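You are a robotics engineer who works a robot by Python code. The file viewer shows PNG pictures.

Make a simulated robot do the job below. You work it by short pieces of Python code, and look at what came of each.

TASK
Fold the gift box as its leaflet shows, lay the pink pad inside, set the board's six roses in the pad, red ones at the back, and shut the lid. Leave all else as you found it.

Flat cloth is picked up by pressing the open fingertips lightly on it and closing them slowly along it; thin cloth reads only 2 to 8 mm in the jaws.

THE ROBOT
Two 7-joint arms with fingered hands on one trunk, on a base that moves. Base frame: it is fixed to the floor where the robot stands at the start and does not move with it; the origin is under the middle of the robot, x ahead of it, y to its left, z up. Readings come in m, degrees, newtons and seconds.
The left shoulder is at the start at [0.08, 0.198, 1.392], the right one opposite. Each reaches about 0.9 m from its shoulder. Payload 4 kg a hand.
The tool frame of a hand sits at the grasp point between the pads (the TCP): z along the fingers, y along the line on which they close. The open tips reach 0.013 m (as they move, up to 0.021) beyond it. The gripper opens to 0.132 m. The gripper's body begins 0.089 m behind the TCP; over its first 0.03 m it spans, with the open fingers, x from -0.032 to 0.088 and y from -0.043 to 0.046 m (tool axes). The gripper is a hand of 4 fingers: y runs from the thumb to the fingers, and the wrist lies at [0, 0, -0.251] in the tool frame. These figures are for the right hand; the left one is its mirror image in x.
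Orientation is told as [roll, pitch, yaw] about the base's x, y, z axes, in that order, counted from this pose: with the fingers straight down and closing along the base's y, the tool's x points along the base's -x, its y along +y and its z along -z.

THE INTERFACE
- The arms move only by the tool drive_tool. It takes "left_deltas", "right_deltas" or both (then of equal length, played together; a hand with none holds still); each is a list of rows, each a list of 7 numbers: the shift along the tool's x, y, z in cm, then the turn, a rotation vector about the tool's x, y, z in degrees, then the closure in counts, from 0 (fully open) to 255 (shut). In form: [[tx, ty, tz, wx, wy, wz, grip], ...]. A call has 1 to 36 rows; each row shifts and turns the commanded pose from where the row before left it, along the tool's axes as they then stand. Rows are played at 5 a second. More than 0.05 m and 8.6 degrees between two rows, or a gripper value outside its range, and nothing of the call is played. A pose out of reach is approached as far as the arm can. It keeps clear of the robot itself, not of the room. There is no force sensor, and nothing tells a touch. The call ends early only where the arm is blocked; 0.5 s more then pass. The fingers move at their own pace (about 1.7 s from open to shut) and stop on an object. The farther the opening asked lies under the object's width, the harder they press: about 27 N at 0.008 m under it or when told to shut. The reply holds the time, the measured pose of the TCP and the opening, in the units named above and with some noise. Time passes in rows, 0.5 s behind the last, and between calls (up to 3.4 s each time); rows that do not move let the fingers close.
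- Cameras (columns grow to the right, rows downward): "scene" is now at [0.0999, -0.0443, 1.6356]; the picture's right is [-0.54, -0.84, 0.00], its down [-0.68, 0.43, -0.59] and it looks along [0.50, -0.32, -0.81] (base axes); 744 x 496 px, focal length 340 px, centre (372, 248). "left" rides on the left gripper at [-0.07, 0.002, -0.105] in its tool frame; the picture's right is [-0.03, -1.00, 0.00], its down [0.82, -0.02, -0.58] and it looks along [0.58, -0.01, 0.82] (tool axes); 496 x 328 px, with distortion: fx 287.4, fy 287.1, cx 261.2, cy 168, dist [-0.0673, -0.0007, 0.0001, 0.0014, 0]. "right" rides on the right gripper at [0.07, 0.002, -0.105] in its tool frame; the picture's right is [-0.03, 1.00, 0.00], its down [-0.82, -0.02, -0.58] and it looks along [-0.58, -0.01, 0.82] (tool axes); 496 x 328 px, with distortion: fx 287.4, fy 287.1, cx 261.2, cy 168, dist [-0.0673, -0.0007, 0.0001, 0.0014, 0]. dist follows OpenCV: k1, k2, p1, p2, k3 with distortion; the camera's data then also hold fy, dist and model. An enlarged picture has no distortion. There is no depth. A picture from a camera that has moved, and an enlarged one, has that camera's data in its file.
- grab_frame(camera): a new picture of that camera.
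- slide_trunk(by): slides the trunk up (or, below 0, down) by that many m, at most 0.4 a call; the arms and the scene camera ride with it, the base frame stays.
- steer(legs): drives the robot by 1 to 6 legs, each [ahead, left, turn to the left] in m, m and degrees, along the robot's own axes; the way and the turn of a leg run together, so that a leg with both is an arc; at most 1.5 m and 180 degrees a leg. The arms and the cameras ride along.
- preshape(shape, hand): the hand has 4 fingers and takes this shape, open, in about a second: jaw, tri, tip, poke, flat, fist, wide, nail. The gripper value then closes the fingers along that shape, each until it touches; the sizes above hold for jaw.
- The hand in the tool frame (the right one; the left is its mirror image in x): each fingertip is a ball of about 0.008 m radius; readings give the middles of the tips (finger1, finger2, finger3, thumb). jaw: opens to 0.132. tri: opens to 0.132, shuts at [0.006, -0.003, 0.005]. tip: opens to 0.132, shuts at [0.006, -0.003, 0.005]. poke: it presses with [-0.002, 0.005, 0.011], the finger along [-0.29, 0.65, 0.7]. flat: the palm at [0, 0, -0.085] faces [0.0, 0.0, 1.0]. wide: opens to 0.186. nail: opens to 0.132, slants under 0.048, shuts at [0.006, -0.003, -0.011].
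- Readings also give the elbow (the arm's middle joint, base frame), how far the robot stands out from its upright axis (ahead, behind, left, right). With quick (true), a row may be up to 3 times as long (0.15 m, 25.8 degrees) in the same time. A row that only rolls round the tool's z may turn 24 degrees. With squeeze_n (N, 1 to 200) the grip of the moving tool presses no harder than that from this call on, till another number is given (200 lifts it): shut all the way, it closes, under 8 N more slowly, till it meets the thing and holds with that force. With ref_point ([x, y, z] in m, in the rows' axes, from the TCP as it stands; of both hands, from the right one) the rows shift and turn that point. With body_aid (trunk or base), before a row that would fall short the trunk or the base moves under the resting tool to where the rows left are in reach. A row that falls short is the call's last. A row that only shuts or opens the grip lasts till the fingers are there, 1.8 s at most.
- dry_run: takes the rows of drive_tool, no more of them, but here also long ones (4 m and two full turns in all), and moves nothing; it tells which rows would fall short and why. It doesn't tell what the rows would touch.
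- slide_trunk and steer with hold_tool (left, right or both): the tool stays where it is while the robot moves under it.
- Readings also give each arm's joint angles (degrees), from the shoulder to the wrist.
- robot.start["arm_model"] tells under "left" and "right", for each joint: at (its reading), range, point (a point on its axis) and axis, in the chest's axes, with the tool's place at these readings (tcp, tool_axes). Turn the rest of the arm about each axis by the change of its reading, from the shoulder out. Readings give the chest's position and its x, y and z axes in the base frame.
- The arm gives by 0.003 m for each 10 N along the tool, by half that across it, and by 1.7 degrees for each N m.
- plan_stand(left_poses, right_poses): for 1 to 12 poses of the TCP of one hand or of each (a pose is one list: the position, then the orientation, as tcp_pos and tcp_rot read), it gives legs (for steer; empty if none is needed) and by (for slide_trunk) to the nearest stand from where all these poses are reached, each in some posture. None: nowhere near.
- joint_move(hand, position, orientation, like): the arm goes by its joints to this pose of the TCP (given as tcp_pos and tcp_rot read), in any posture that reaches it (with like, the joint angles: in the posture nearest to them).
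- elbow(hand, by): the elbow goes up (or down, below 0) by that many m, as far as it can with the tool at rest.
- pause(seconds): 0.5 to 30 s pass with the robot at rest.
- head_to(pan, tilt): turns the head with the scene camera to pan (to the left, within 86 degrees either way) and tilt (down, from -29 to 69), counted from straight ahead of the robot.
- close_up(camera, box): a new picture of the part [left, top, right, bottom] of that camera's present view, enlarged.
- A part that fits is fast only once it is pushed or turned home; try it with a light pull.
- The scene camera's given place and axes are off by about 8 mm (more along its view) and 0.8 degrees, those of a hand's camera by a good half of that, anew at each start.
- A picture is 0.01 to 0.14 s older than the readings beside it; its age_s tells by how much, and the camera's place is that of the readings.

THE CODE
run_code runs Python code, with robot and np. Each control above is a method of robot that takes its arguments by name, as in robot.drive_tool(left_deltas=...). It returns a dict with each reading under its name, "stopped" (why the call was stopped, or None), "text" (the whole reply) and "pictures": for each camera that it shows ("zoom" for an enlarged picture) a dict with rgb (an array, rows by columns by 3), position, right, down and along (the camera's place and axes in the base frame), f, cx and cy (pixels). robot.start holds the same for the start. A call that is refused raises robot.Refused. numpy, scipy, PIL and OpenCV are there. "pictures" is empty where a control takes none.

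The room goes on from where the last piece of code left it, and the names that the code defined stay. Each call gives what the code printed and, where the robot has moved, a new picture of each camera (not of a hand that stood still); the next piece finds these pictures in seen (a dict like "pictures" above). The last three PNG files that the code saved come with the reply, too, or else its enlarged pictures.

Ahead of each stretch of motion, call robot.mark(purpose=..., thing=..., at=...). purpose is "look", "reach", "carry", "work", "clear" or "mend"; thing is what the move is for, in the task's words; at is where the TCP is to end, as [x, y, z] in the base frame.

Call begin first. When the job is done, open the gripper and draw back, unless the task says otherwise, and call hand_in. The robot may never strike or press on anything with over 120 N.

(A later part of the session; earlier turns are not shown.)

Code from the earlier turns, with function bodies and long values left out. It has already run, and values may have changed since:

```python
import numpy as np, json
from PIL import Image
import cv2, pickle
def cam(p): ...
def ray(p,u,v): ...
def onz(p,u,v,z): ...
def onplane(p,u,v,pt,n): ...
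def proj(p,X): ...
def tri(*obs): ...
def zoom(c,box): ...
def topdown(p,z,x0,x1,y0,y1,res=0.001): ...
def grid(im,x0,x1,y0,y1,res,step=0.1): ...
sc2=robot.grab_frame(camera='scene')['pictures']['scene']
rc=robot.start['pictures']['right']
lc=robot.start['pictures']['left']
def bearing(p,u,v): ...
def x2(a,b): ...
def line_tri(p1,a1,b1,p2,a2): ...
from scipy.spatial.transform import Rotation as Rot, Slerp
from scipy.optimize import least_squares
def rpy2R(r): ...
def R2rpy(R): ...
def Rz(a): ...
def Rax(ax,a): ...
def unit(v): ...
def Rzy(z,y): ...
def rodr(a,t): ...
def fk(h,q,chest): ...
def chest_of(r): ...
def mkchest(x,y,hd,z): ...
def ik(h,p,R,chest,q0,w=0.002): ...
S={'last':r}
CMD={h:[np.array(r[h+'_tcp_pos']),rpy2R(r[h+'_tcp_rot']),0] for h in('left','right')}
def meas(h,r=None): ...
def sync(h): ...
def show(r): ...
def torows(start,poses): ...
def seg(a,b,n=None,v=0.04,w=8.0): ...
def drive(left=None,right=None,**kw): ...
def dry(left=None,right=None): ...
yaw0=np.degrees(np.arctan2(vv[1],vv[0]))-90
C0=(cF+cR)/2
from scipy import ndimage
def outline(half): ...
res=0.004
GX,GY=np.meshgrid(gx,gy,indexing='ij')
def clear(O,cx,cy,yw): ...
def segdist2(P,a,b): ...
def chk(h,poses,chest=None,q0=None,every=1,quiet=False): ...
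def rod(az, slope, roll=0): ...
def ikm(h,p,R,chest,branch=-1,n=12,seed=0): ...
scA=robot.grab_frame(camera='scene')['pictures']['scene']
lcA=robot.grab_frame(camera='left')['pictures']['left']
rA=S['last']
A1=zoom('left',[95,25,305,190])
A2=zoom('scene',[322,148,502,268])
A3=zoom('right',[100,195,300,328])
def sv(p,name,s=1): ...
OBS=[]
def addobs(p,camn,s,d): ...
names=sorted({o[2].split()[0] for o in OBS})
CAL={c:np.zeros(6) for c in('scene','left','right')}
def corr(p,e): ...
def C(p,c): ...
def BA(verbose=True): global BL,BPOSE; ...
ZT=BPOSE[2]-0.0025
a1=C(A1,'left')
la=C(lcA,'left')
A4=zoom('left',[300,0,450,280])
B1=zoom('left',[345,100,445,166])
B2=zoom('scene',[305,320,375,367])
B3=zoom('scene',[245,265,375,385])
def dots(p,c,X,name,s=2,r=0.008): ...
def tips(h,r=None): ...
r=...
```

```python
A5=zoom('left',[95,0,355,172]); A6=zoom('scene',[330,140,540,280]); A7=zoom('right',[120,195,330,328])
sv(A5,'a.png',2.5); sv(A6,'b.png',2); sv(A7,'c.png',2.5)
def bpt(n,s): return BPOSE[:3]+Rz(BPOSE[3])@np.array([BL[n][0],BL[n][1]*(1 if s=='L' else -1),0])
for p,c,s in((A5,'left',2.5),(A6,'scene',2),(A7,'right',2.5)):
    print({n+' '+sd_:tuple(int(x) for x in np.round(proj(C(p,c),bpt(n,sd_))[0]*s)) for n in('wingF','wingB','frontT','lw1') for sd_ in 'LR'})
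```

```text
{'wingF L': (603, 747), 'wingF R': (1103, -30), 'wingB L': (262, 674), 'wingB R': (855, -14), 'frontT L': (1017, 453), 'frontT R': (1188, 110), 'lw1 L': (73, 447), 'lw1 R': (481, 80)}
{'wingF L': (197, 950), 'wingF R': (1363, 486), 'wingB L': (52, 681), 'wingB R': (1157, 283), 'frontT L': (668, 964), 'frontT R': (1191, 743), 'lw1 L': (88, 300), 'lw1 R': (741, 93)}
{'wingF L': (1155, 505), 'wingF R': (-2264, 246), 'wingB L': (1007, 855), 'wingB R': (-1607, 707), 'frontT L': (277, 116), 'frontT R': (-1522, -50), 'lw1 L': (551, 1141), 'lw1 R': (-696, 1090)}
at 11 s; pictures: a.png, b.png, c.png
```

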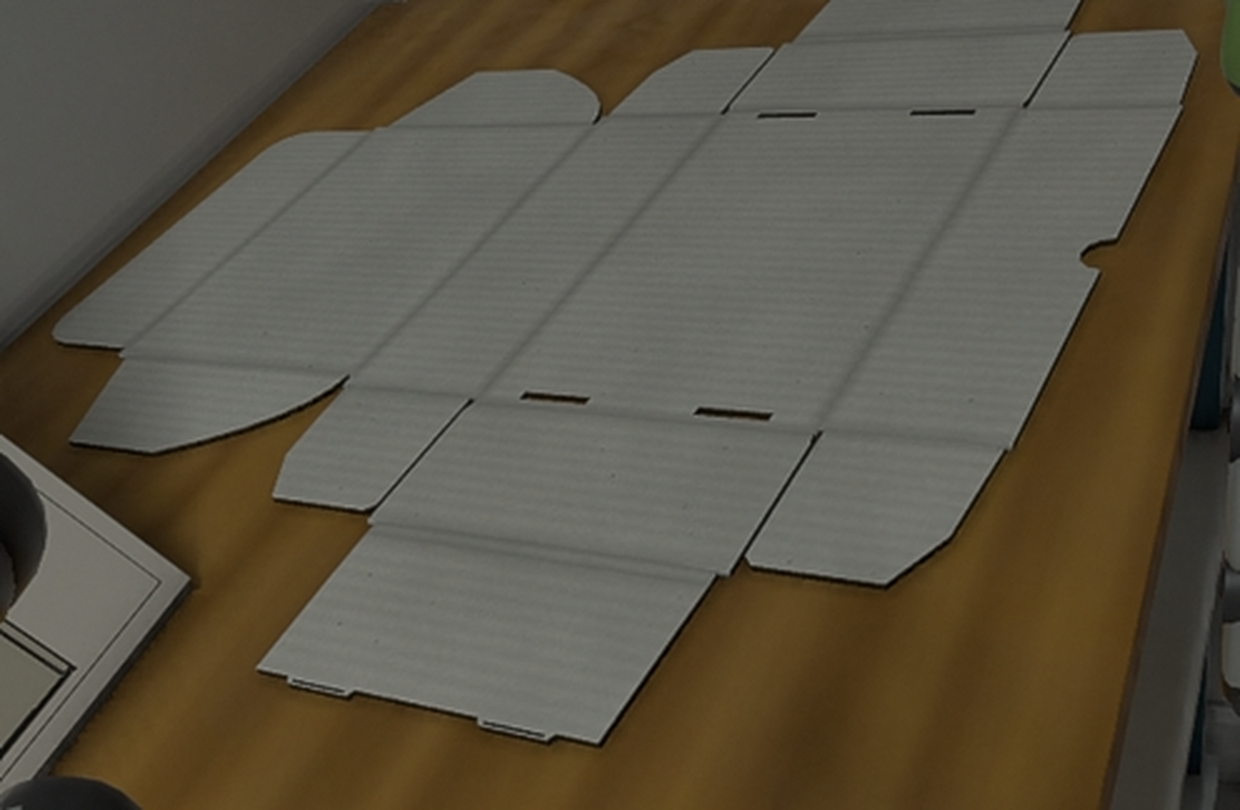

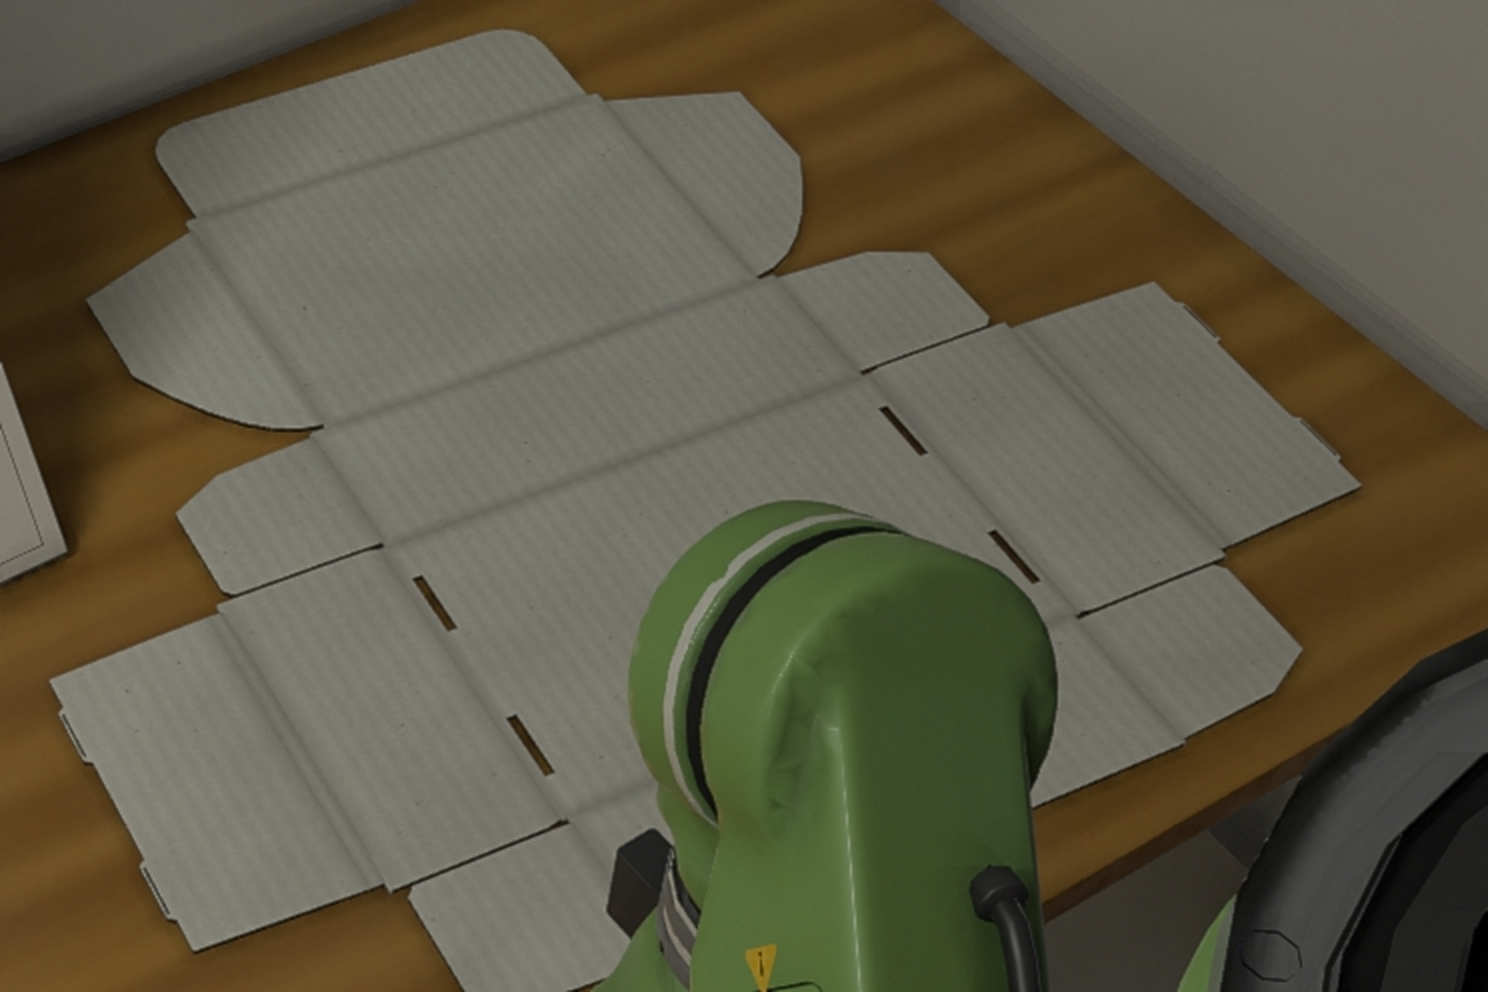

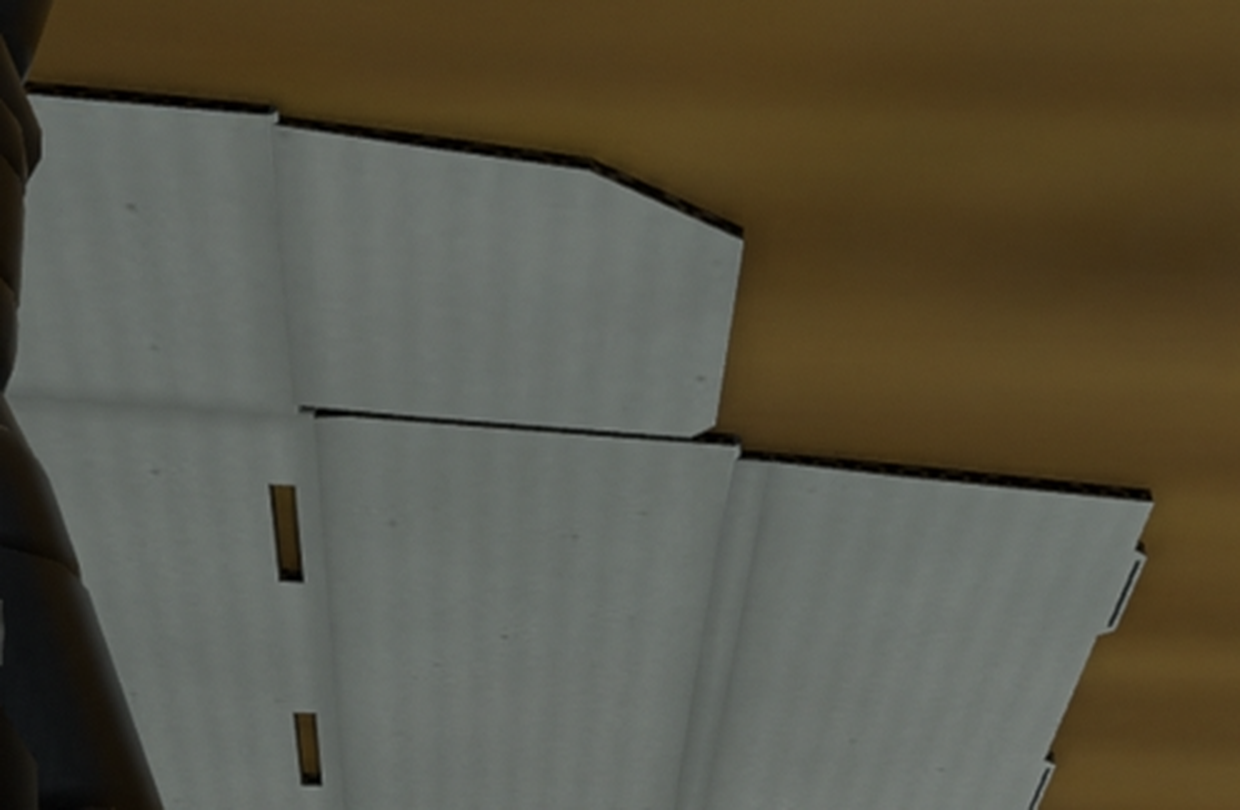

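```python
addobs(A5,'left',2.5,{'wingF L':(600,742),'wingB L':(257,668),'sideF L':(728,574),'sideB L':(367,520),'frontT L':(1012,449),'earF2 L':(886,584),'earF3 L':(948,540),'earB2 L':(273,496),'earB3 L':(287,455),'lw1 L':(69,440),'lw2 L':(153,451),'lidT L':(119,355),'slotF L':(733,414),'slotB L':(555,398),'frontT R':(1183,104),'earF2 R':(1183,30),'earF3 R':(1196,54),'earB2 R':(693,50),'earB3 R':(654,72),'lw1 R':(476,73),'lw2 R':(553,69),'slotF R':(943,112),'slotB R':(787,115)})
addobs(A6,'scene',2,{'wingF L':(195,950),'wingB L':(50,681),'sideF L':(390,892),'sideB L':(216,605),'earB2 L':(176,515),'earB3 L':(218,474),'lw1 L':(86,300),'lw2 L':(130,376),'lidT L':(187,223),'slotF L':(530,745),'slotB L':(435,603),'wingF R':(1361,486),'wingB R':(1154,282),'sideF R':(1225,555),'sideB R':(1004,323),'earB2 R':(929,253),'earB3 R':(868,251),'lw1 R':(739,92),'lw2 R':(799,157),'lidT R':(598,95),'slotB R':(903,430),'slotF R':(1014,556),'backT R':(776,276),'backT L':(310,434),'frontT R':(1186,742),'earF2 R':(1301,649),'earF3 R':(1272,691)})
addobs(A7,'right',2.5,{'wingF L':(1153,502),'sideF L':(739,445),'frontT L':(276,114),'earF2 L':(743,239),'earF3 L':(589,169),'slotF L':(286,533),'slotB L':(307,749)})
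BA(False); ZT=BPOSE[2]-0.003; print({k:v for k,v in BL.items()})
ZC=BPOSE[2]
def bez(P,n):
    P=[np.array(p,float) for p in P]; out=[]
    from math import comb
    m=len(P)-1
    for k in range(1,n+1):
        t=k/n; out.append(sum(comb(m,i)*(1-t)**(m-i)*t**i*P[i] for i in range(m+1)))
    return out
def ease(t): return 0.5*t+0.5*(3*t*t-2*t**3)
def curve(a,ctrl,b,n=None,v=0.035,w=7.5,gt=(0,1),rt=(0,1)):
    # smooth Bezier from pose a to pose b; grip and turn spread over the given parts of the way
    from math import comb
    P=[np.array(a[0],float)]+[np.array(c,float) for c in ctrl]+[np.array(b[0],float)]; m=len(P)-1
    ts=np.linspace(0,1,200); X=np.array([sum(comb(m,i)*(1-t)**(m-i)*t**i*P[i] for i in range(m+1)) for t in ts])
    L=np.r_[0,np.cumsum(np.linalg.norm(np.diff(X,axis=0),axis=1))]+ts*1e-9
    ang=np.degrees(Rot.from_matrix(a[1].T@b[1]).magnitude())
    if n is None: n=max(1,int(np.ceil(max(L[-1]/v,ang/w/(rt[1]-rt[0])))))
    sl=Slerp([0,1],Rot.from_matrix([a[1],b[1]])); out=[]
    for k in range(1,n+1):
        s=ease(k/n); p=np.array([np.interp(s*L[-1],L,X[:,i]) for i in range(3)])
        out.append((p,sl(np.clip((k/n-rt[0])/(rt[1]-rt[0]),0,1)).as_matrix(),a[2]+(b[2]-a[2])*np.clip((k/n-gt[0])/(gt[1]-gt[0]),0,1)))
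    return out
HOLD=np.array([-0.01,0.02,0])
pR=BPOSE[:3]+Rz(BPOSE[3])@HOLD; RR=rpy2R([0,0,90+BPOSE[3]])
rp=curve(CMD['right'],[pR+[-0.03,0.03,0.08]],(pR+[0,0,0.035],RR,85))
# left: waiting pose, camera toward the robot, fingers shut
RLw=rod(-85,20,90); print(RLw, 'cam',RLw@np.array([-0.07,0,-0.105]))
RLw=rod(-85,20,-90); print(RLw, 'cam',RLw@np.array([-0.07,0,-0.105]))
o=chk('right',rp,every=3)
```

```text
scene [-2.2 -3.5 -8.5] [-0.94 -0.12 -0.12] +- [2.8 2.6 3. ] [0.09 0.14 0.17]
left [ 1.8 -0.3  6.9] [-0.26 -0.12  0.17] +- [2.4 2.4 2.4] [0.08 0.12 0.15]
right [ 3.6  1.2 -2.2] [-0.25  0.26  0.11] +- [2.4 2.4 2.5] [0.13 0.14 0.17]
pose [ 0.6718 -0.6026  0.7619 -9.384 ] +- [0.0029 0.0028 0.0026 0.194 ] rms px 0.38136329835613825
{'backT': array([0.1489, 0.118 ]), 'earB2': array([0.1311, 0.1894]), 'earB3': array([0.1441, 0.1646]), 'earF2': array([-0.1313,  0.189 ]), 'earF3': array([-0.1436,  0.1645]), 'frontT': array([-0.1491,  0.1182]), 'lidT': array([0.2974, 0.1104]), 'lw1': array([0.2694, 0.1728]), 'lw2': array([0.2152, 0.1734]), 'sideB': array([0.0777, 0.1944]), 'sideF': array([-0.0777,  0.194 ]), 'slotB': array([0.0405, 0.1139]), 'slotF': array([-0.0404,  0.114 ]), 'wingB': array([0.0703, 0.2709]), 'wingF': array([-0.0703,  0.2704])}
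[[ 0.9962  0.0298  0.0819]
 [ 0.0872 -0.3407 -0.9361]
 [-0.      0.9397 -0.342 ]] cam [-0.0783  0.0922  0.0359]
[[-0.9962 -0.0298  0.0819]
 [-0.0872  0.3407 -0.9361]
 [-0.     -0.9397 -0.342 ]] cam [0.0611 0.1044 0.0359]
0 [ 0.459 -0.392  0.829] q [ 33 -40  64  90 115 154 -15] e 0.0mm 0.0 post 0.139 dq 7 elbow [ 0.21 -0.23  0.98] wr [ 0.46 -0.39  1.08]
3 [ 0.521 -0.448  0.831] q [ 35 -23  65  70 119 149 -35] e 0.0mm 0.0 post 0.130 dq 7 elbow [ 0.28 -0.28  1.  ] wr [ 0.52 -0.45  1.08]
6 [ 0.596 -0.517  0.827] q [ 36   3  53  51 128 137 -50] e 0.0mm 0.0 post 0.123 dq 9 elbow [ 0.35 -0.34  1.02] wr [ 0.6  -0.52  1.08]
9 [ 0.655 -0.572  0.807] q [ 37  28  34  35 139 120 -62] e 0.0mm 0.0 post 0.119 dq 7 elbow [ 0.41 -0.38  1.06] wr [ 0.66 -0.57  1.06]
10 [ 0.665 -0.581  0.797] q [ 37  34  29  31 142 115 -66] e 0.0mm 0.0 post 0.118 dq 6 elbow [ 0.42 -0.39  1.07] wr [ 0.67 -0.58  1.05]
at 11 s; pictures: none, as the robot has not moved
```

```python
RLw=rod(-85,20,90)
lp=curve(CMD['left'],[[0.41,-0.17,0.90]],(np.array([0.405,-0.23,0.78]),RLw,255),n=13)
rp=curve(CMD['right'],[pR+[-0.03,0.03,0.08]],(pR+[0,0,0.035],RR,85),n=13)
o=chk('left',lp,every=3)
d=dry(left=lp,right=rp)
```

```text
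0 [ 0.5  -0.18  0.94] q [-26 -40  42 104  76 -65  30] e 0.0mm 0.0 post 0.342 dq 7 elbow [0.16 0.19 0.96] wr [0.43 0.05 1.  ]
3 [ 0.461 -0.18   0.914] q [-29 -42  36 107  80 -63   6] e 0.0mm 0.0 post 0.326 dq 8 elbow [0.14 0.2  0.95] wr [0.4  0.06 0.98]
6 [ 0.425 -0.192  0.867] q [-34 -40  28 106  81 -57 -20] e 0.0mm 0.0 post 0.304 dq 9 elbow [0.13 0.22 0.95] wr [0.38 0.05 0.93]
9 [ 0.409 -0.213  0.815] q [-40 -34  21 100  81 -52 -44] e 0.0mm 0.0 post 0.280 dq 8 elbow [0.15 0.22 0.94] wr [0.38 0.02 0.89]
12 [ 0.405 -0.23   0.78 ] q [-43 -28  17  95  80 -51 -63] e 0.0mm 0.0 post 0.262 dq 6 elbow [0.16 0.21 0.93] wr [0.38 0.01 0.87]
every row is in reach
left fingertips at the last pose, as now bent (base frame): [[0.388, -0.261, 0.848], [0.424, -0.258, 0.848], [0.42, -0.207, 0.708], [0.384, -0.21, 0.708]]
right fingertips at the last pose, as now bent (base frame): [[0.588, -0.587, 0.792], [0.594, -0.551, 0.792], [0.74, -0.576, 0.792], [0.734, -0.611, 0.792]]
at 11 s; pictures: scene
```

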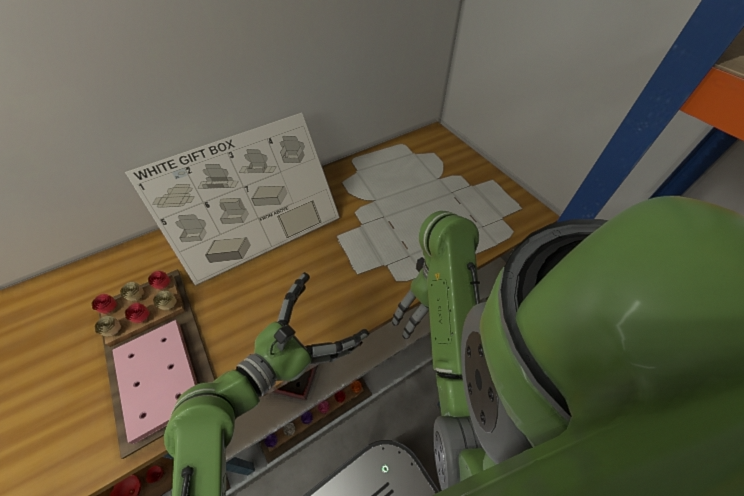

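```python
robot.mark(purpose='reach',thing='gift box blank',at=(pR+[0,0,0.035]).tolist())
r=drive(left=lp,right=rp); print(r['right_fingertips'],r['left_fingertips'],r['right_elbow'],r['left_elbow'])
```

```text
t 15.3 stopped: None base [0.1364, -0.0391, -0.1] chest z 1.2524
  left [ 0.4048 -0.2305  0.7799] [70.0, -0.2, -175.0] open 0.0 | err mm [-0.2 -0.5 -0.1] deg 0.2 q [-42.7, -27.3, 15.6, 96.1, 80.2, -50.6, -63.3]
  right [ 0.6634 -0.5813  0.7954] [0.0, -0.1, 80.5] open 0.0874 | err mm [-1.8 -0.1 -1.5] deg 0.2 q [37.7, 31.6, 31.8, 30.0, 142.3, 114.4, -66.1]
[[0.0178, 0.0512, 0.0052], [-0.0175, 0.0521, 0.0048], [-0.0181, -0.0521, 0.0051], [0.018, -0.0528, 0.0047]] [[-0.0182, 0.0044, 0.0042], [0.0173, 0.0049, 0.0034], [0.0183, -0.0054, 0.0037], [-0.0181, -0.0053, 0.0045]] [0.4184, -0.394, 1.0683] [0.1627, 0.2086, 0.9335]
at 15 s; pictures: scene, right, left
```

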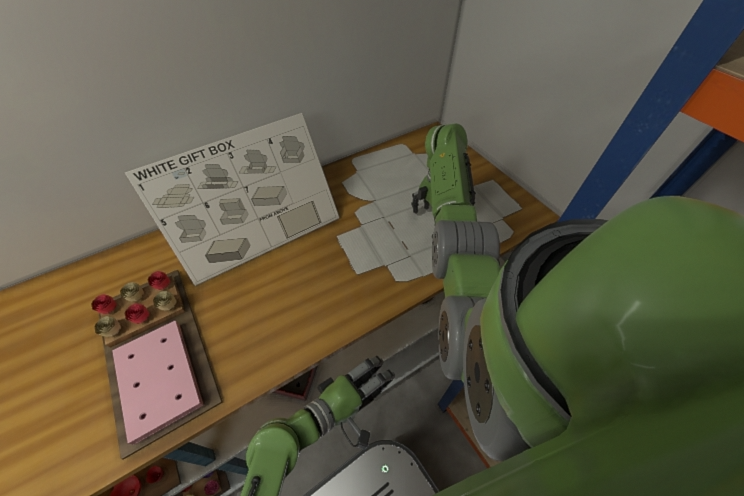

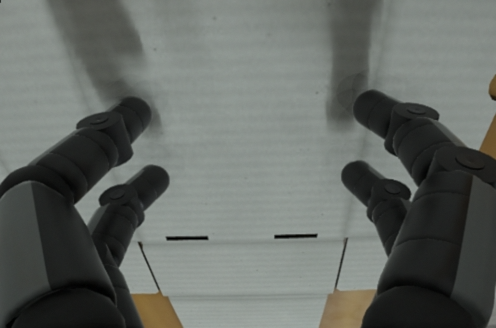

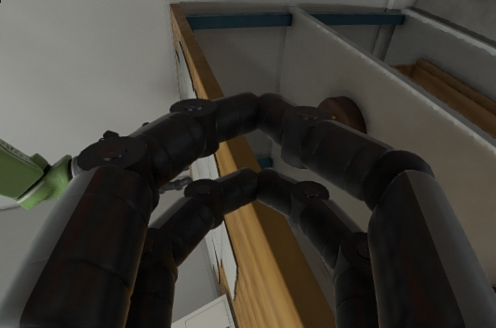

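```python
def toolpt(h,p,r,u,v,x):
    P,R=meas(h,r); X=onplane(C(p,h),u,v,P+R@np.array([x,0,0]),R[:,0]); return R.T@(X-P)
rB=S['last']; lB=seen['left']; rBp=seen['right']
for uv in[(193,108),(107,155),(307,112),(392,165)]: print('L shut',toolpt('left',lB,rB,*uv,-0.029))
for uv in[(100,119),(415,109),(468,160)]: print('R .087',toolpt('right',rBp,rB,*uv,0.029))
for uv in[(52,121),(10,168),(452,124),(490,164)]: print('L open',toolpt('left',lcA,rA,*uv,-0.029))
D1=zoom('scene',[290,335,410,440]); dots(D1,'scene',tips('left'),'a.png',1)
print(proj(C(rBp,'right'),[bpt('slotF','L'),bpt('slotB','L')]))
```

```text
L shut [-0.029   0.0201 -0.0169]
L shut [-0.029   0.0354 -0.0446]
L shut [-0.029  -0.0155 -0.0181]
L shut [-0.029  -0.0319 -0.0464]
R .087 [ 0.029  -0.0526 -0.0173]
R .087 [ 0.029   0.0574 -0.0159]
R .087 [ 0.029   0.0574 -0.0477]
L open [-0.029   0.0588 -0.0299]
L open [-0.029   0.0549 -0.0527]
L open [-0.029  -0.0568 -0.0268]
L open [-0.029  -0.0548 -0.0477]
[[299.0538 237.7348]
 [189.7977 239.8462]]
at 15 s; pictures: a.png
```

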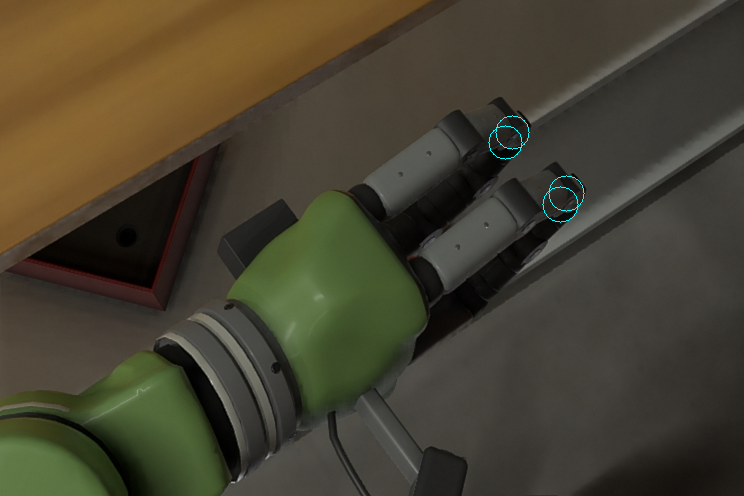

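```python
robot.mark(purpose='reach',thing='gift box blank',at=[pR[0],pR[1],0.773])
a=CMD['right']
rp=[(np.array([pR[0]+0.001,pR[1],z]),RR,85) for z in(0.784,0.777,0.773)]
r=drive(right=rp); print(r['right_fingertips'])
```

```text
t 16.4 stopped: None base [0.1364, -0.039, -0.1] chest z 1.2527
  left [ 0.4044 -0.2301  0.78  ] [70.0, -0.2, -175.0] open 0.0 | err mm [-0.6 -0.1  0. ] deg 0.2 q [-42.8, -27.2, 15.5, 96.0, 80.2, -50.6, -63.3]
  right [ 0.6652 -0.58    0.7764] [0.0, -0.1, 80.5] open 0.087 | err mm [-1.   1.2  3.4] deg 0.2 q [37.6, 34.1, 27.1, 29.1, 144.7, 109.8, -63.6]
[[0.0188, 0.0528, 0.0049], [-0.0175, 0.0521, 0.0048], [-0.0179, -0.0507, 0.0046], [0.018, -0.0528, 0.0047]]
at 16 s; pictures: scene, right
```

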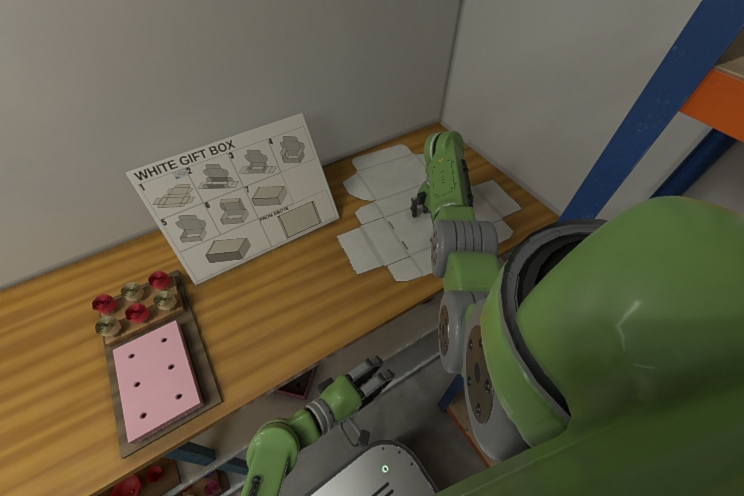

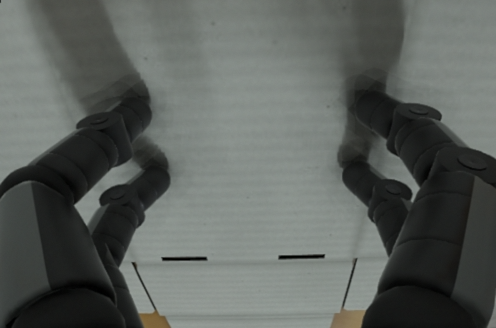

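```python
half=[(-0.149,0),(-0.149,0.118),(-0.144,0.165),(-0.131,0.19),(-0.078,0.194),(-0.070,0.275),(0.070,0.275),(0.078,0.194),(0.131,0.19),(0.144,0.165),(0.149,0.118),(0.18,0.155),(0.215,0.173),(0.27,0.173),(0.297,0.111),(0.345,0.106),(0.36,0.088),(0.36,0)]
occ=((GX>0.842+0.05*(GY+0.387))&(GY>-0.387-0.05*(GX-0.842))&(GY<0.05))|((GX<0.35)&(GY<-0.484))|(GY<-0.925-0.05*(GX-0.47))|(GX>1.08)
sd=(ndimage.distance_transform_edt(~occ)-ndimage.distance_transform_edt(occ))*res
O=outline(half)
def edge_x(y): return 0.517+0.052*y
B0=(np.array([BPOSE[0],BPOSE[1],0]),Rz(BPOSE[3]),0); B1=(np.array([0.529,-0.505,0]),Rz(-3),0)
bp=curve(B0,[[0.555,-0.585,0]],B1,n=10)
print([int(1000*clear(O,np.array(p[0]),np.array(p[1]),np.degrees(np.arctan2(R[1,0],R[0,0])))) for p,R,g in bp])
off=B0[1].T@(CMD['right'][0]-B0[0]); Roff=B0[1].T@CMD['right'][1]
dp=[(p+R@off,R@Roff,85) for p,R,g in bp]
o=chk('right',dp,every=3)
robot.mark(purpose='carry',thing='gift box blank',at=dp[-1][0].tolist())
before=seen['right']['rgb'].copy()
r=drive(right=dp[:4])
```

```text
[52, 56, 60, 52, 40, 29, 14, 17, 20, 20]
0 [ 0.654 -0.579  0.773] q [ 38  31  29  30 144 110 -65] e 0.0mm 0.0 post 0.116 dq 3 elbow [ 0.41 -0.39  1.06] wr [ 0.65 -0.58  1.02]
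3 [ 0.599 -0.564  0.773] q [ 41  13  43  40 140 119 -74] e 0.0mm 0.0 post 0.105 dq 7 elbow [ 0.37 -0.36  1.03] wr [ 0.6  -0.56  1.02]
6 [ 0.544 -0.525  0.773] q [ 41  -7  55  52 136 126 -81] e 0.0mm 0.0 post 0.101 dq 6 elbow [ 0.31 -0.32  1.  ] wr [ 0.54 -0.53  1.02]
9 [ 0.521 -0.484  0.773] q [ 39 -18  61  60 134 128 -82] e 0.0mm 0.0 post 0.111 dq 3 elbow [ 0.28 -0.29  0.99] wr [ 0.52 -0.48  1.02]
t 17.7 stopped: None base [0.1364, -0.0391, -0.1] chest z 1.2526
  left [ 0.4045 -0.2302  0.78  ] [70.0, -0.2, -175.0] open 0.0 | err mm [-0.5 -0.2  0. ] deg 0.2 q [-42.7, -27.2, 15.6, 96.0, 80.2, -50.6, -63.2]
  right [ 0.6003 -0.5626  0.7765] [0.0, 0.0, 82.9] open 0.0871 | err mm [1.3 0.9 3.5] deg 0.3 q [40.5, 11.9, 44.7, 40.8, 138.9, 120.3, -74.6]
at 18 s; pictures: scene, right
```

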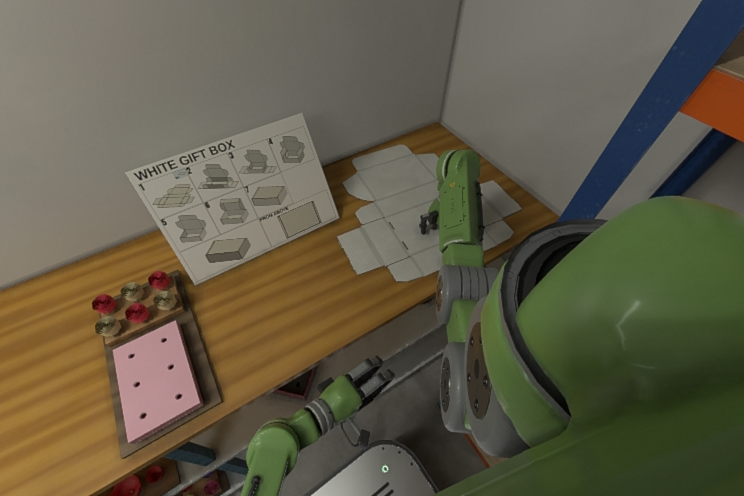

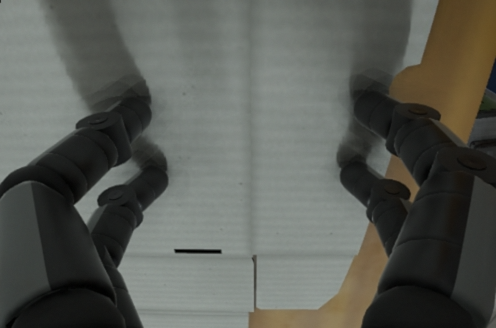

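```python
T=tips('right'); 
uv=proj(C(seen['scene'],'scene'),T); print(uv)
uv2=proj(C(lB,'left'),T); print(uv2)
c=uv.mean(0); E1=zoom('scene',[c[0]-36,c[1]-24,c[0]+36,c[1]+24])
c=uv2.mean(0); E2=zoom('left',[c[0]-48,c[1]-32,c[0]+48,c[1]+32])
E3=zoom('right',[110,135,200,195])
dots(E1,'scene',T,'a.png',1); dots(E2,'left',T,'b.png',2); dots(E3,'right',T,'c.png',2)
```

```text
[[455.9393 253.1411]
 [444.6382 258.2145]
 [423.2808 231.5152]
 [433.9581 226.8836]]
[[187.7428  98.6865]
 [191.7045 112.1301]
 [196.5355 159.682 ]
 [192.6348 146.3806]]
at 18 s; pictures: a.png, b.png, c.png
```

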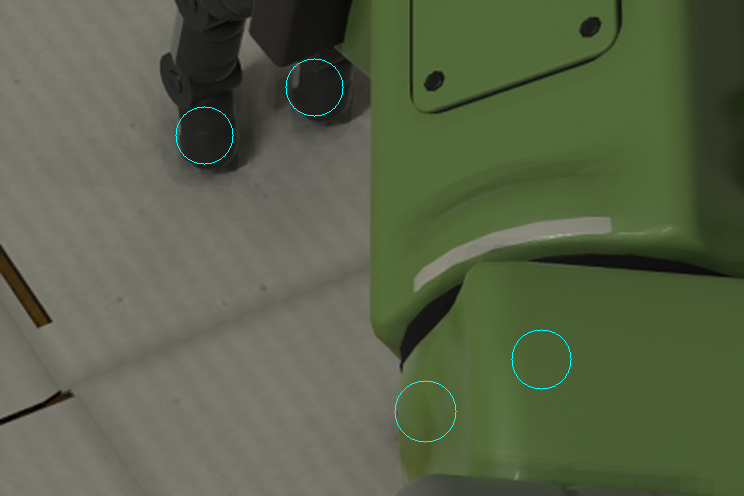

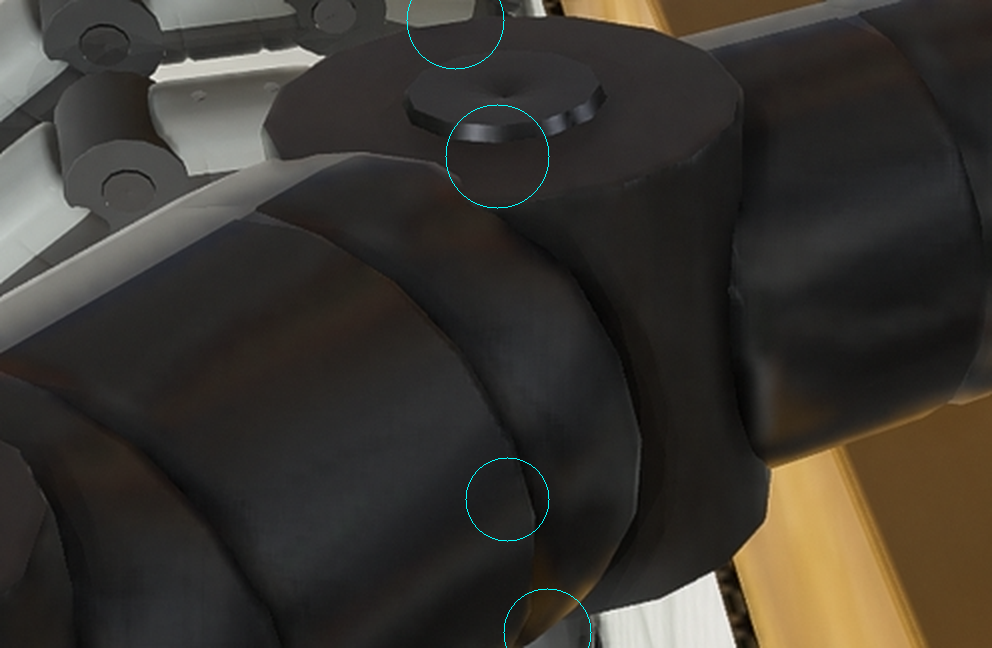

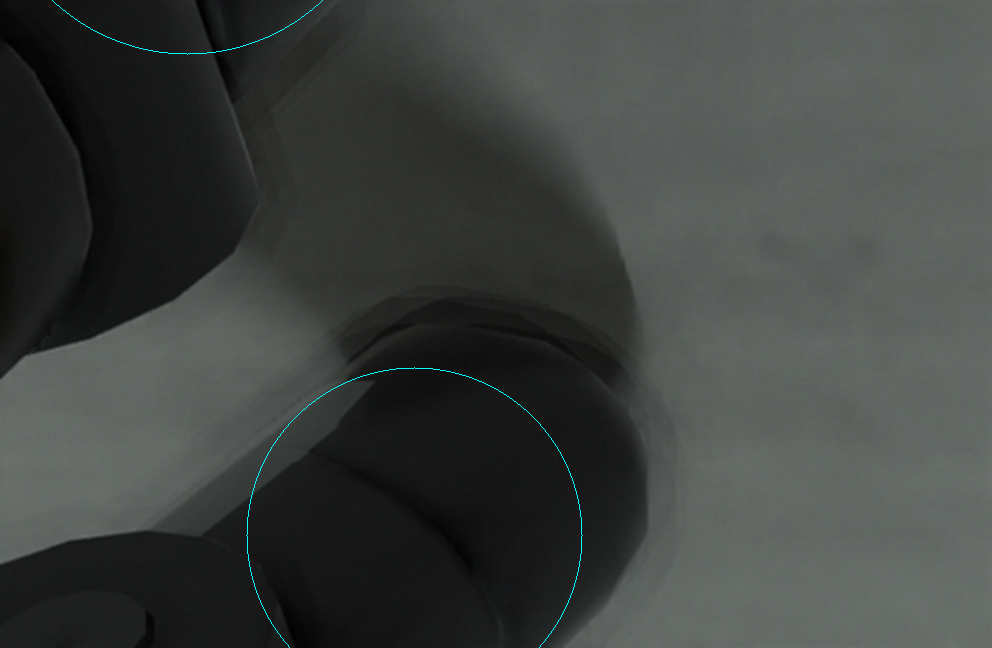

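```python
def toolpt2(h,p,c,r,u,v,x):
    P,R=meas(h,r); X=onplane(C(p,c),u,v,P+R@np.array([x,0,0]),R[:,0]); return R.T@(X-P)
print('open distal disc',toolpt2('left',B2,'scene',rA,549,183,-0.029), toolpt2('left',B3,'scene',rA,321,66,-0.029),'mid',toolpt2('left',B3,'scene',rA,289,127,-0.029))
print('nail',toolpt2('left',B2,'scene',rA,689,138,-0.023),toolpt2('left',B2,'scene',rA,655,182,-0.023))
P,R=meas('left',rA); o,d=ray(C(B2,'scene'),634,133); print(R.T@d)
print(toolpt2('right',B1,'left',rA,592/2,530/2,0.018),toolpt2('right',B1,'left',rA,180/2,509/2,-0.018))
P,R=meas('right',rA); o,d=ray(C(B1,'left'),296,265); print(R.T@(o-P),R.T@d)
```

```text
open distal disc [-0.029  -0.0706 -0.0195] [-0.029   0.0714 -0.0197] mid [-0.029   0.0581 -0.0503]
nail [-0.023  -0.0815  0.0081] [-0.023  -0.0823 -0.0024]
[0.8473 0.0524 0.5285]
Traceback (most recent call last):
  File "code30", line 7, in <module>
    print(toolpt2('right',B1,'left',rA,592/2,530/2,0.018),toolpt2('right',B1,'left',rA,180/2,509/2,-0.018))
          ~~~~~~~^^^^^^^^^^^^^^^^^^^^^^^^^^^^^^^^^^^^^^^^
  File "code30", line 3, in toolpt2
    P,R=meas(h,r); X=onplane(C(p,c),u,v,P+R@np.array([x,0,0]),R[:,0]); return R.T@(X-P)
                             ~^^^^^
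  File "code19", line 14, in C
    def C(p,c): return corr(p,CAL[c])
                       ~~~~^^^^^^^^^^
  File "code19", line 11, in corr
    B=np.stack([p['right'],p['down'],p['along']],1); B=Rot.from_matrix(B).as_matrix()
                ~^^^^^^^^^
TypeError: tuple indices must be integers or slices, not str
at 18 s; pictures: none, as the robot has not moved
```

```python
RR=rpy2R([0,0,90+BPOSE[3]])
pR=BPOSE[:3]+Rz(BPOSE[3])@np.array([0.01,0.02,0]); pR[2]=0.7725
robot.mark(purpose='mend',thing='gift box blank',at=pR.tolist())
a=CMD['right']
rp=curve(a,[a[0]+[0,0,0.03],pR+[0,0,0.035]],(pR+[0,0,0.006],RR,0),n=5,gt=(0.2,0.6))+[(pR,RR,0)]
r=drive(right=rp); print(r['right_fingertips'])
im0=robot.grab_frame(camera='right')['pictures']['right']
Bs=(np.array([BPOSE[0],BPOSE[1],0]),Rz(BPOSE[3]),0); Be=(np.array([0.529,-0.508,0]),Rz(-3),0)
bp=curve(Bs,[[0.55,-0.59,0]],Be,n=10)
print([int(1000*clear(O,np.array(p[0]),np.array(p[1]),np.degrees(np.arctan2(R[1,0],R[0,0])))) for p,R,g in bp])
off=Bs[1].T@(CMD['right'][0]-Bs[0]); Roff=Bs[1].T@CMD['right'][1]
dp=[(p+R@off,R@Roff,0) for p,R,g in bp]
robot.mark(purpose='carry',thing='gift box blank',at=dp[-1][0].tolist())
r=drive(right=dp[:2]); sv(im0,'a.png')
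```

```text
t 19.4 stopped: None base [0.1364, -0.039, -0.1] chest z 1.2527
  left [ 0.4044 -0.2304  0.7799] [70.0, -0.2, -175.0] open 0.0 | err mm [-0.6 -0.4 -0.1] deg 0.2 q [-42.8, -27.2, 15.5, 96.0, 80.2, -50.5, -63.3]
  right [ 0.6858 -0.5846  0.7751] [-0.1, 0.0, 80.5] open 0.1311 | err mm [ 0.9 -0.1  2.6] deg 0.2 q [36.7, 42.9, 18.4, 25.4, 147.0, 104.8, -60.4]
[[0.0184, 0.0741, 0.0047], [-0.0185, 0.0747, 0.0049], [-0.0182, -0.0737, 0.0057], [0.0175, -0.0741, 0.0043]]
[52, 56, 60, 56, 45, 34, 20, 20, 23, 20]
t 20.2 stopped: None base [0.1365, -0.0391, -0.1] chest z 1.2526
  left [ 0.4044 -0.2305  0.7799] [70.0, -0.2, -175.0] open 0.0 | err mm [-0.6 -0.5 -0.1] deg 0.2 q [-42.8, -27.3, 15.6, 96.1, 80.2, -50.6, -63.3]
  right [ 0.6573 -0.5814  0.775 ] [-0.1, 0.1, 81.9] open 0.1304 | err mm [ 0.4 -1.2  2.5] deg 0.1 q [38.0, 31.2, 28.8, 31.4, 143.9, 111.0, -65.9]
at 20 s; pictures: scene, right, a.png
```

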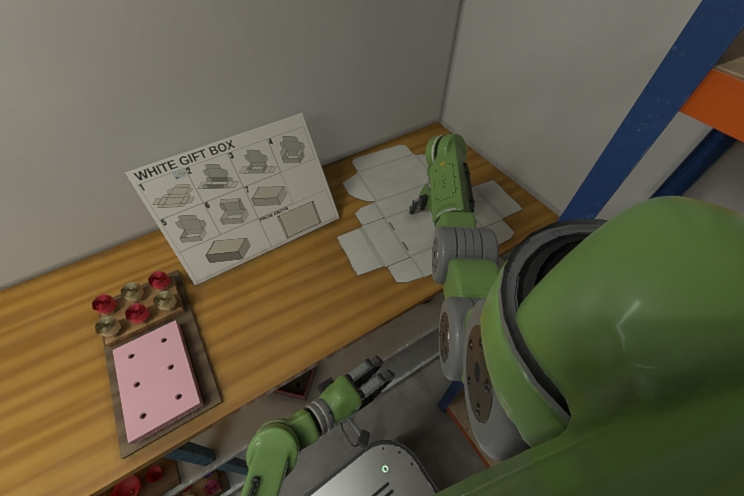

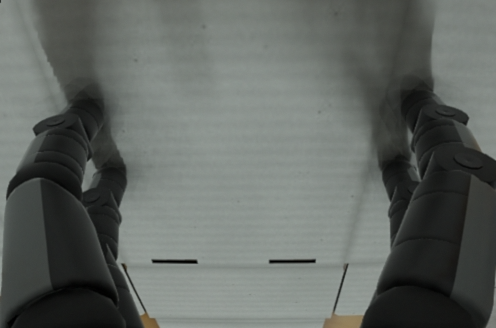

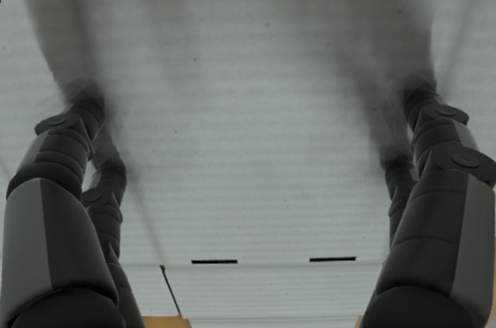

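```python
pR=BPOSE[:3]+Rz(BPOSE[3])@np.array([0.025,0.025,0]); pR[2]=0.7555
robot.mark(purpose='mend',thing='gift box blank',at=pR.tolist())
a=CMD['right']
r=drive(right=[(a[0]+[0.012,0,0.012],RR,0),(np.array([pR[0],pR[1],0.786]),RR,0)])
r=show(robot.preshape(shape='wide',hand='right')); print(r['right_fingertips'],r['right_shape'])
```

```text
t 21.2 stopped: None base [0.1364, -0.0391, -0.1] chest z 1.2517
  left [ 0.4046 -0.2308  0.7799] [70.0, -0.2, -175.0] open 0.0 | err mm [-0.4 -0.8 -0.1] deg 0.2 q [-42.8, -27.4, 15.6, 96.2, 80.2, -50.5, -63.3]
  right [ 0.7011 -0.5826  0.7855] [0.1, -0.1, 80.7] open 0.1304 | err mm [ 0.6 -0.6 -0.5] deg 0.2 q [35.5, 47.5, 15.5, 23.3, 147.2, 104.2, -59.0]
t 22.1 stopped: None base [0.1364, -0.0391, -0.1] chest z 1.2517
  left [ 0.4058 -0.2294  0.7796] [70.0, -0.2, -175.0] open 0.0 | err mm [ 0.8  0.6 -0.4] deg 0.2 q [-42.8, -27.3, 15.6, 96.1, 80.2, -50.5, -63.3]
  right [ 0.7015 -0.5827  0.7852] [0.0, -0.1, 80.8] open 0.186 | err mm [ 1.  -0.7 -0.8] deg 0.2 q [35.5, 47.4, 15.5, 23.4, 147.3, 104.1, -59.0]
[[0.0185, 0.1007, -0.012], [-0.0178, 0.1022, -0.0121], [-0.0172, -0.1008, -0.0124], [0.0181, -0.1012, -0.0143]] wide
at 22 s; pictures: scene, right
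```

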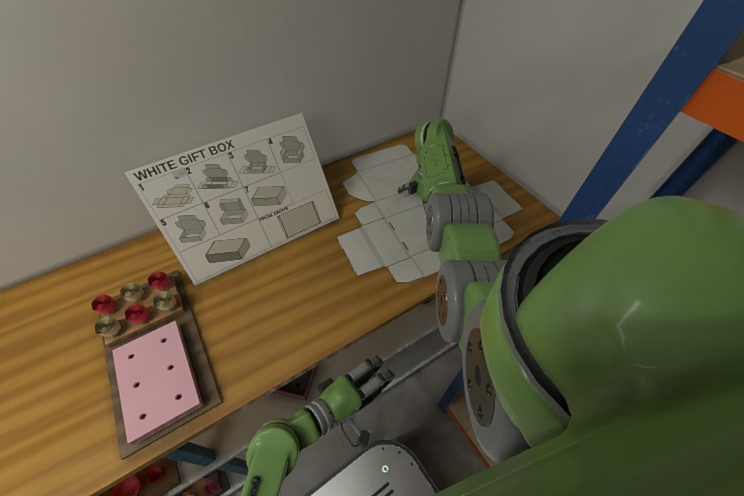

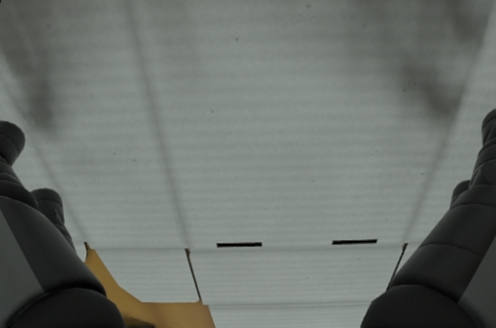

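```python
pR[2]=0.7535
r=drive(right=[(np.array([pR[0],pR[1],z]),RR,0) for z in(0.768,0.758,0.7535)]); print(r['right_fingertips'])
im0=robot.grab_frame(camera='right')['pictures']['right']
off=Bs[1].T@(CMD['right'][0]-Bs[0]); Roff=Bs[1].T@CMD['right'][1]
dp=[(p+R@off,R@Roff,0) for p,R,g in bp]
robot.mark(purpose='carry',thing='gift box blank',at=dp[-1][0].tolist())
r=drive(right=dp[:2]); sv(im0,'a.png'); print(r['right_fingertips'])
```

```text
t 23.2 stopped: None base [0.1364, -0.039, -0.1] chest z 1.2525
  left [ 0.4055 -0.2291  0.7798] [70.0, -0.2, -175.0] open 0.0 | err mm [ 0.5  0.9 -0.2] deg 0.2 q [-42.8, -27.2, 15.5, 96.0, 80.2, -50.5, -63.3]
  right [ 0.7027 -0.5824  0.7558] [0.0, 0.0, 80.8] open 0.1861 | err mm [ 2.2 -0.4  2.3] deg 0.2 q [35.5, 54.5, 4.6, 20.4, 151.3, 95.1, -54.9]
[[0.0185, 0.1026, -0.0126], [-0.0179, 0.1029, -0.0128], [-0.0179, -0.1031, -0.0132], [0.0181, -0.1012, -0.0143]]
t 24.0 stopped: None base [0.1365, -0.0391, -0.1] chest z 1.2524
  left [ 0.4054 -0.2291  0.7798] [70.0, -0.2, -175.0] open 0.0 | err mm [ 0.4  0.9 -0.2] deg 0.2 q [-42.8, -27.2, 15.6, 96.0, 80.2, -50.5, -63.3]
  right [ 0.6739 -0.5773  0.7583] [0.2, 0.0, 81.8] open 0.1854 | err mm [1.5 0.1 4.8] deg 0.2 q [36.7, 38.1, 20.2, 28.3, 146.9, 104.9, -61.6]
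[[0.0179, 0.1022, -0.0124], [-0.0176, 0.1006, -0.0115], [-0.018, -0.1024, -0.0121], [0.0181, -0.1012, -0.0143]]
at 24 s; pictures: scene, right, a.png
```

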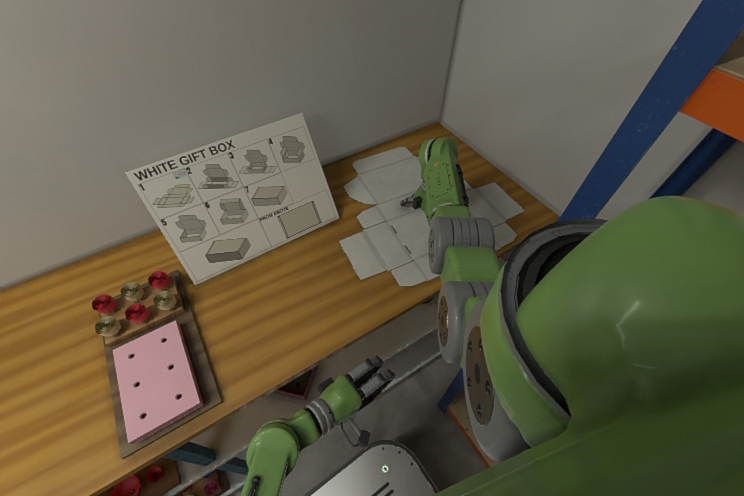

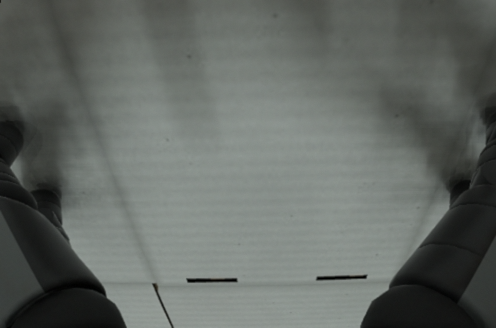

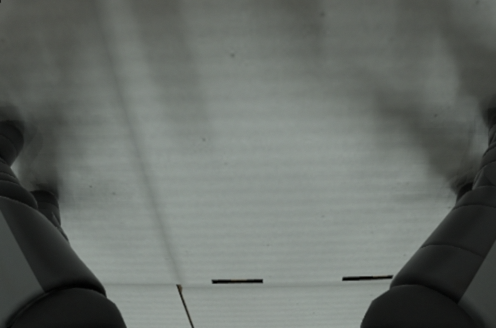

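```python
def rect(p,org,R,u0,u1,v0,v1,res=0.0005):
    us=np.arange(u1,u0,-res); vs=np.arange(v1,v0,-res); U,V=np.meshgrid(us,vs,indexing='ij')
    X=np.array(org)+U.reshape(-1,1)*R[:,0]+V.reshape(-1,1)*R[:,1]
    uv=(proj(p,X)-0.5).astype(np.float32)
    im=cv2.remap(p['rgb'],uv[:,0].reshape(U.shape),uv[:,1].reshape(U.shape),cv2.INTER_CUBIC)
    return im
def ticks(im,u0,u1,v0,v1,res,step=0.02):
    im=im.copy()
    for u in np.arange(np.ceil(u0/step)*step,u1,step):
        for v in np.arange(np.ceil(v0/step)*step,v1,step):
            cv2.circle(im,(int(round((v1-v)/res)),int(round((u1-u)/res))),1,(255,0,0),-1)
        cv2.putText(im,'%d'%round(u*1000),(0,int((u1-u)/res)+4),0,0.4,(0,255,255),1)
    for v in np.arange(np.ceil(v0/step)*step,v1,step): cv2.putText(im,'%d'%round(v*1000),(int((v1-v)/res)-10,12),0,0.4,(0,255,255),1)
    return im
bx=(-0.17,0.38,-0.01,0.29,0.0004)
im=rect(C(A6,'scene'),BPOSE[:3],Rz(BPOSE[3]),*bx); im=np.clip(im.astype(float)*1.5,0,255).astype(np.uint8)
Image.fromarray(ticks(im,*bx)).save('a.png')
bx=(-0.16,0.06,0.08,0.29,0.0002)
im=rect(C(A7,'right'),BPOSE[:3],Rz(BPOSE[3]),*bx); im=np.clip(im.astype(float)*1.7,0,255).astype(np.uint8)
Image.fromarray(ticks(im,*bx,step=0.01)).save('b.png')
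```

```text
at 24 s; pictures: a.png, b.png
```

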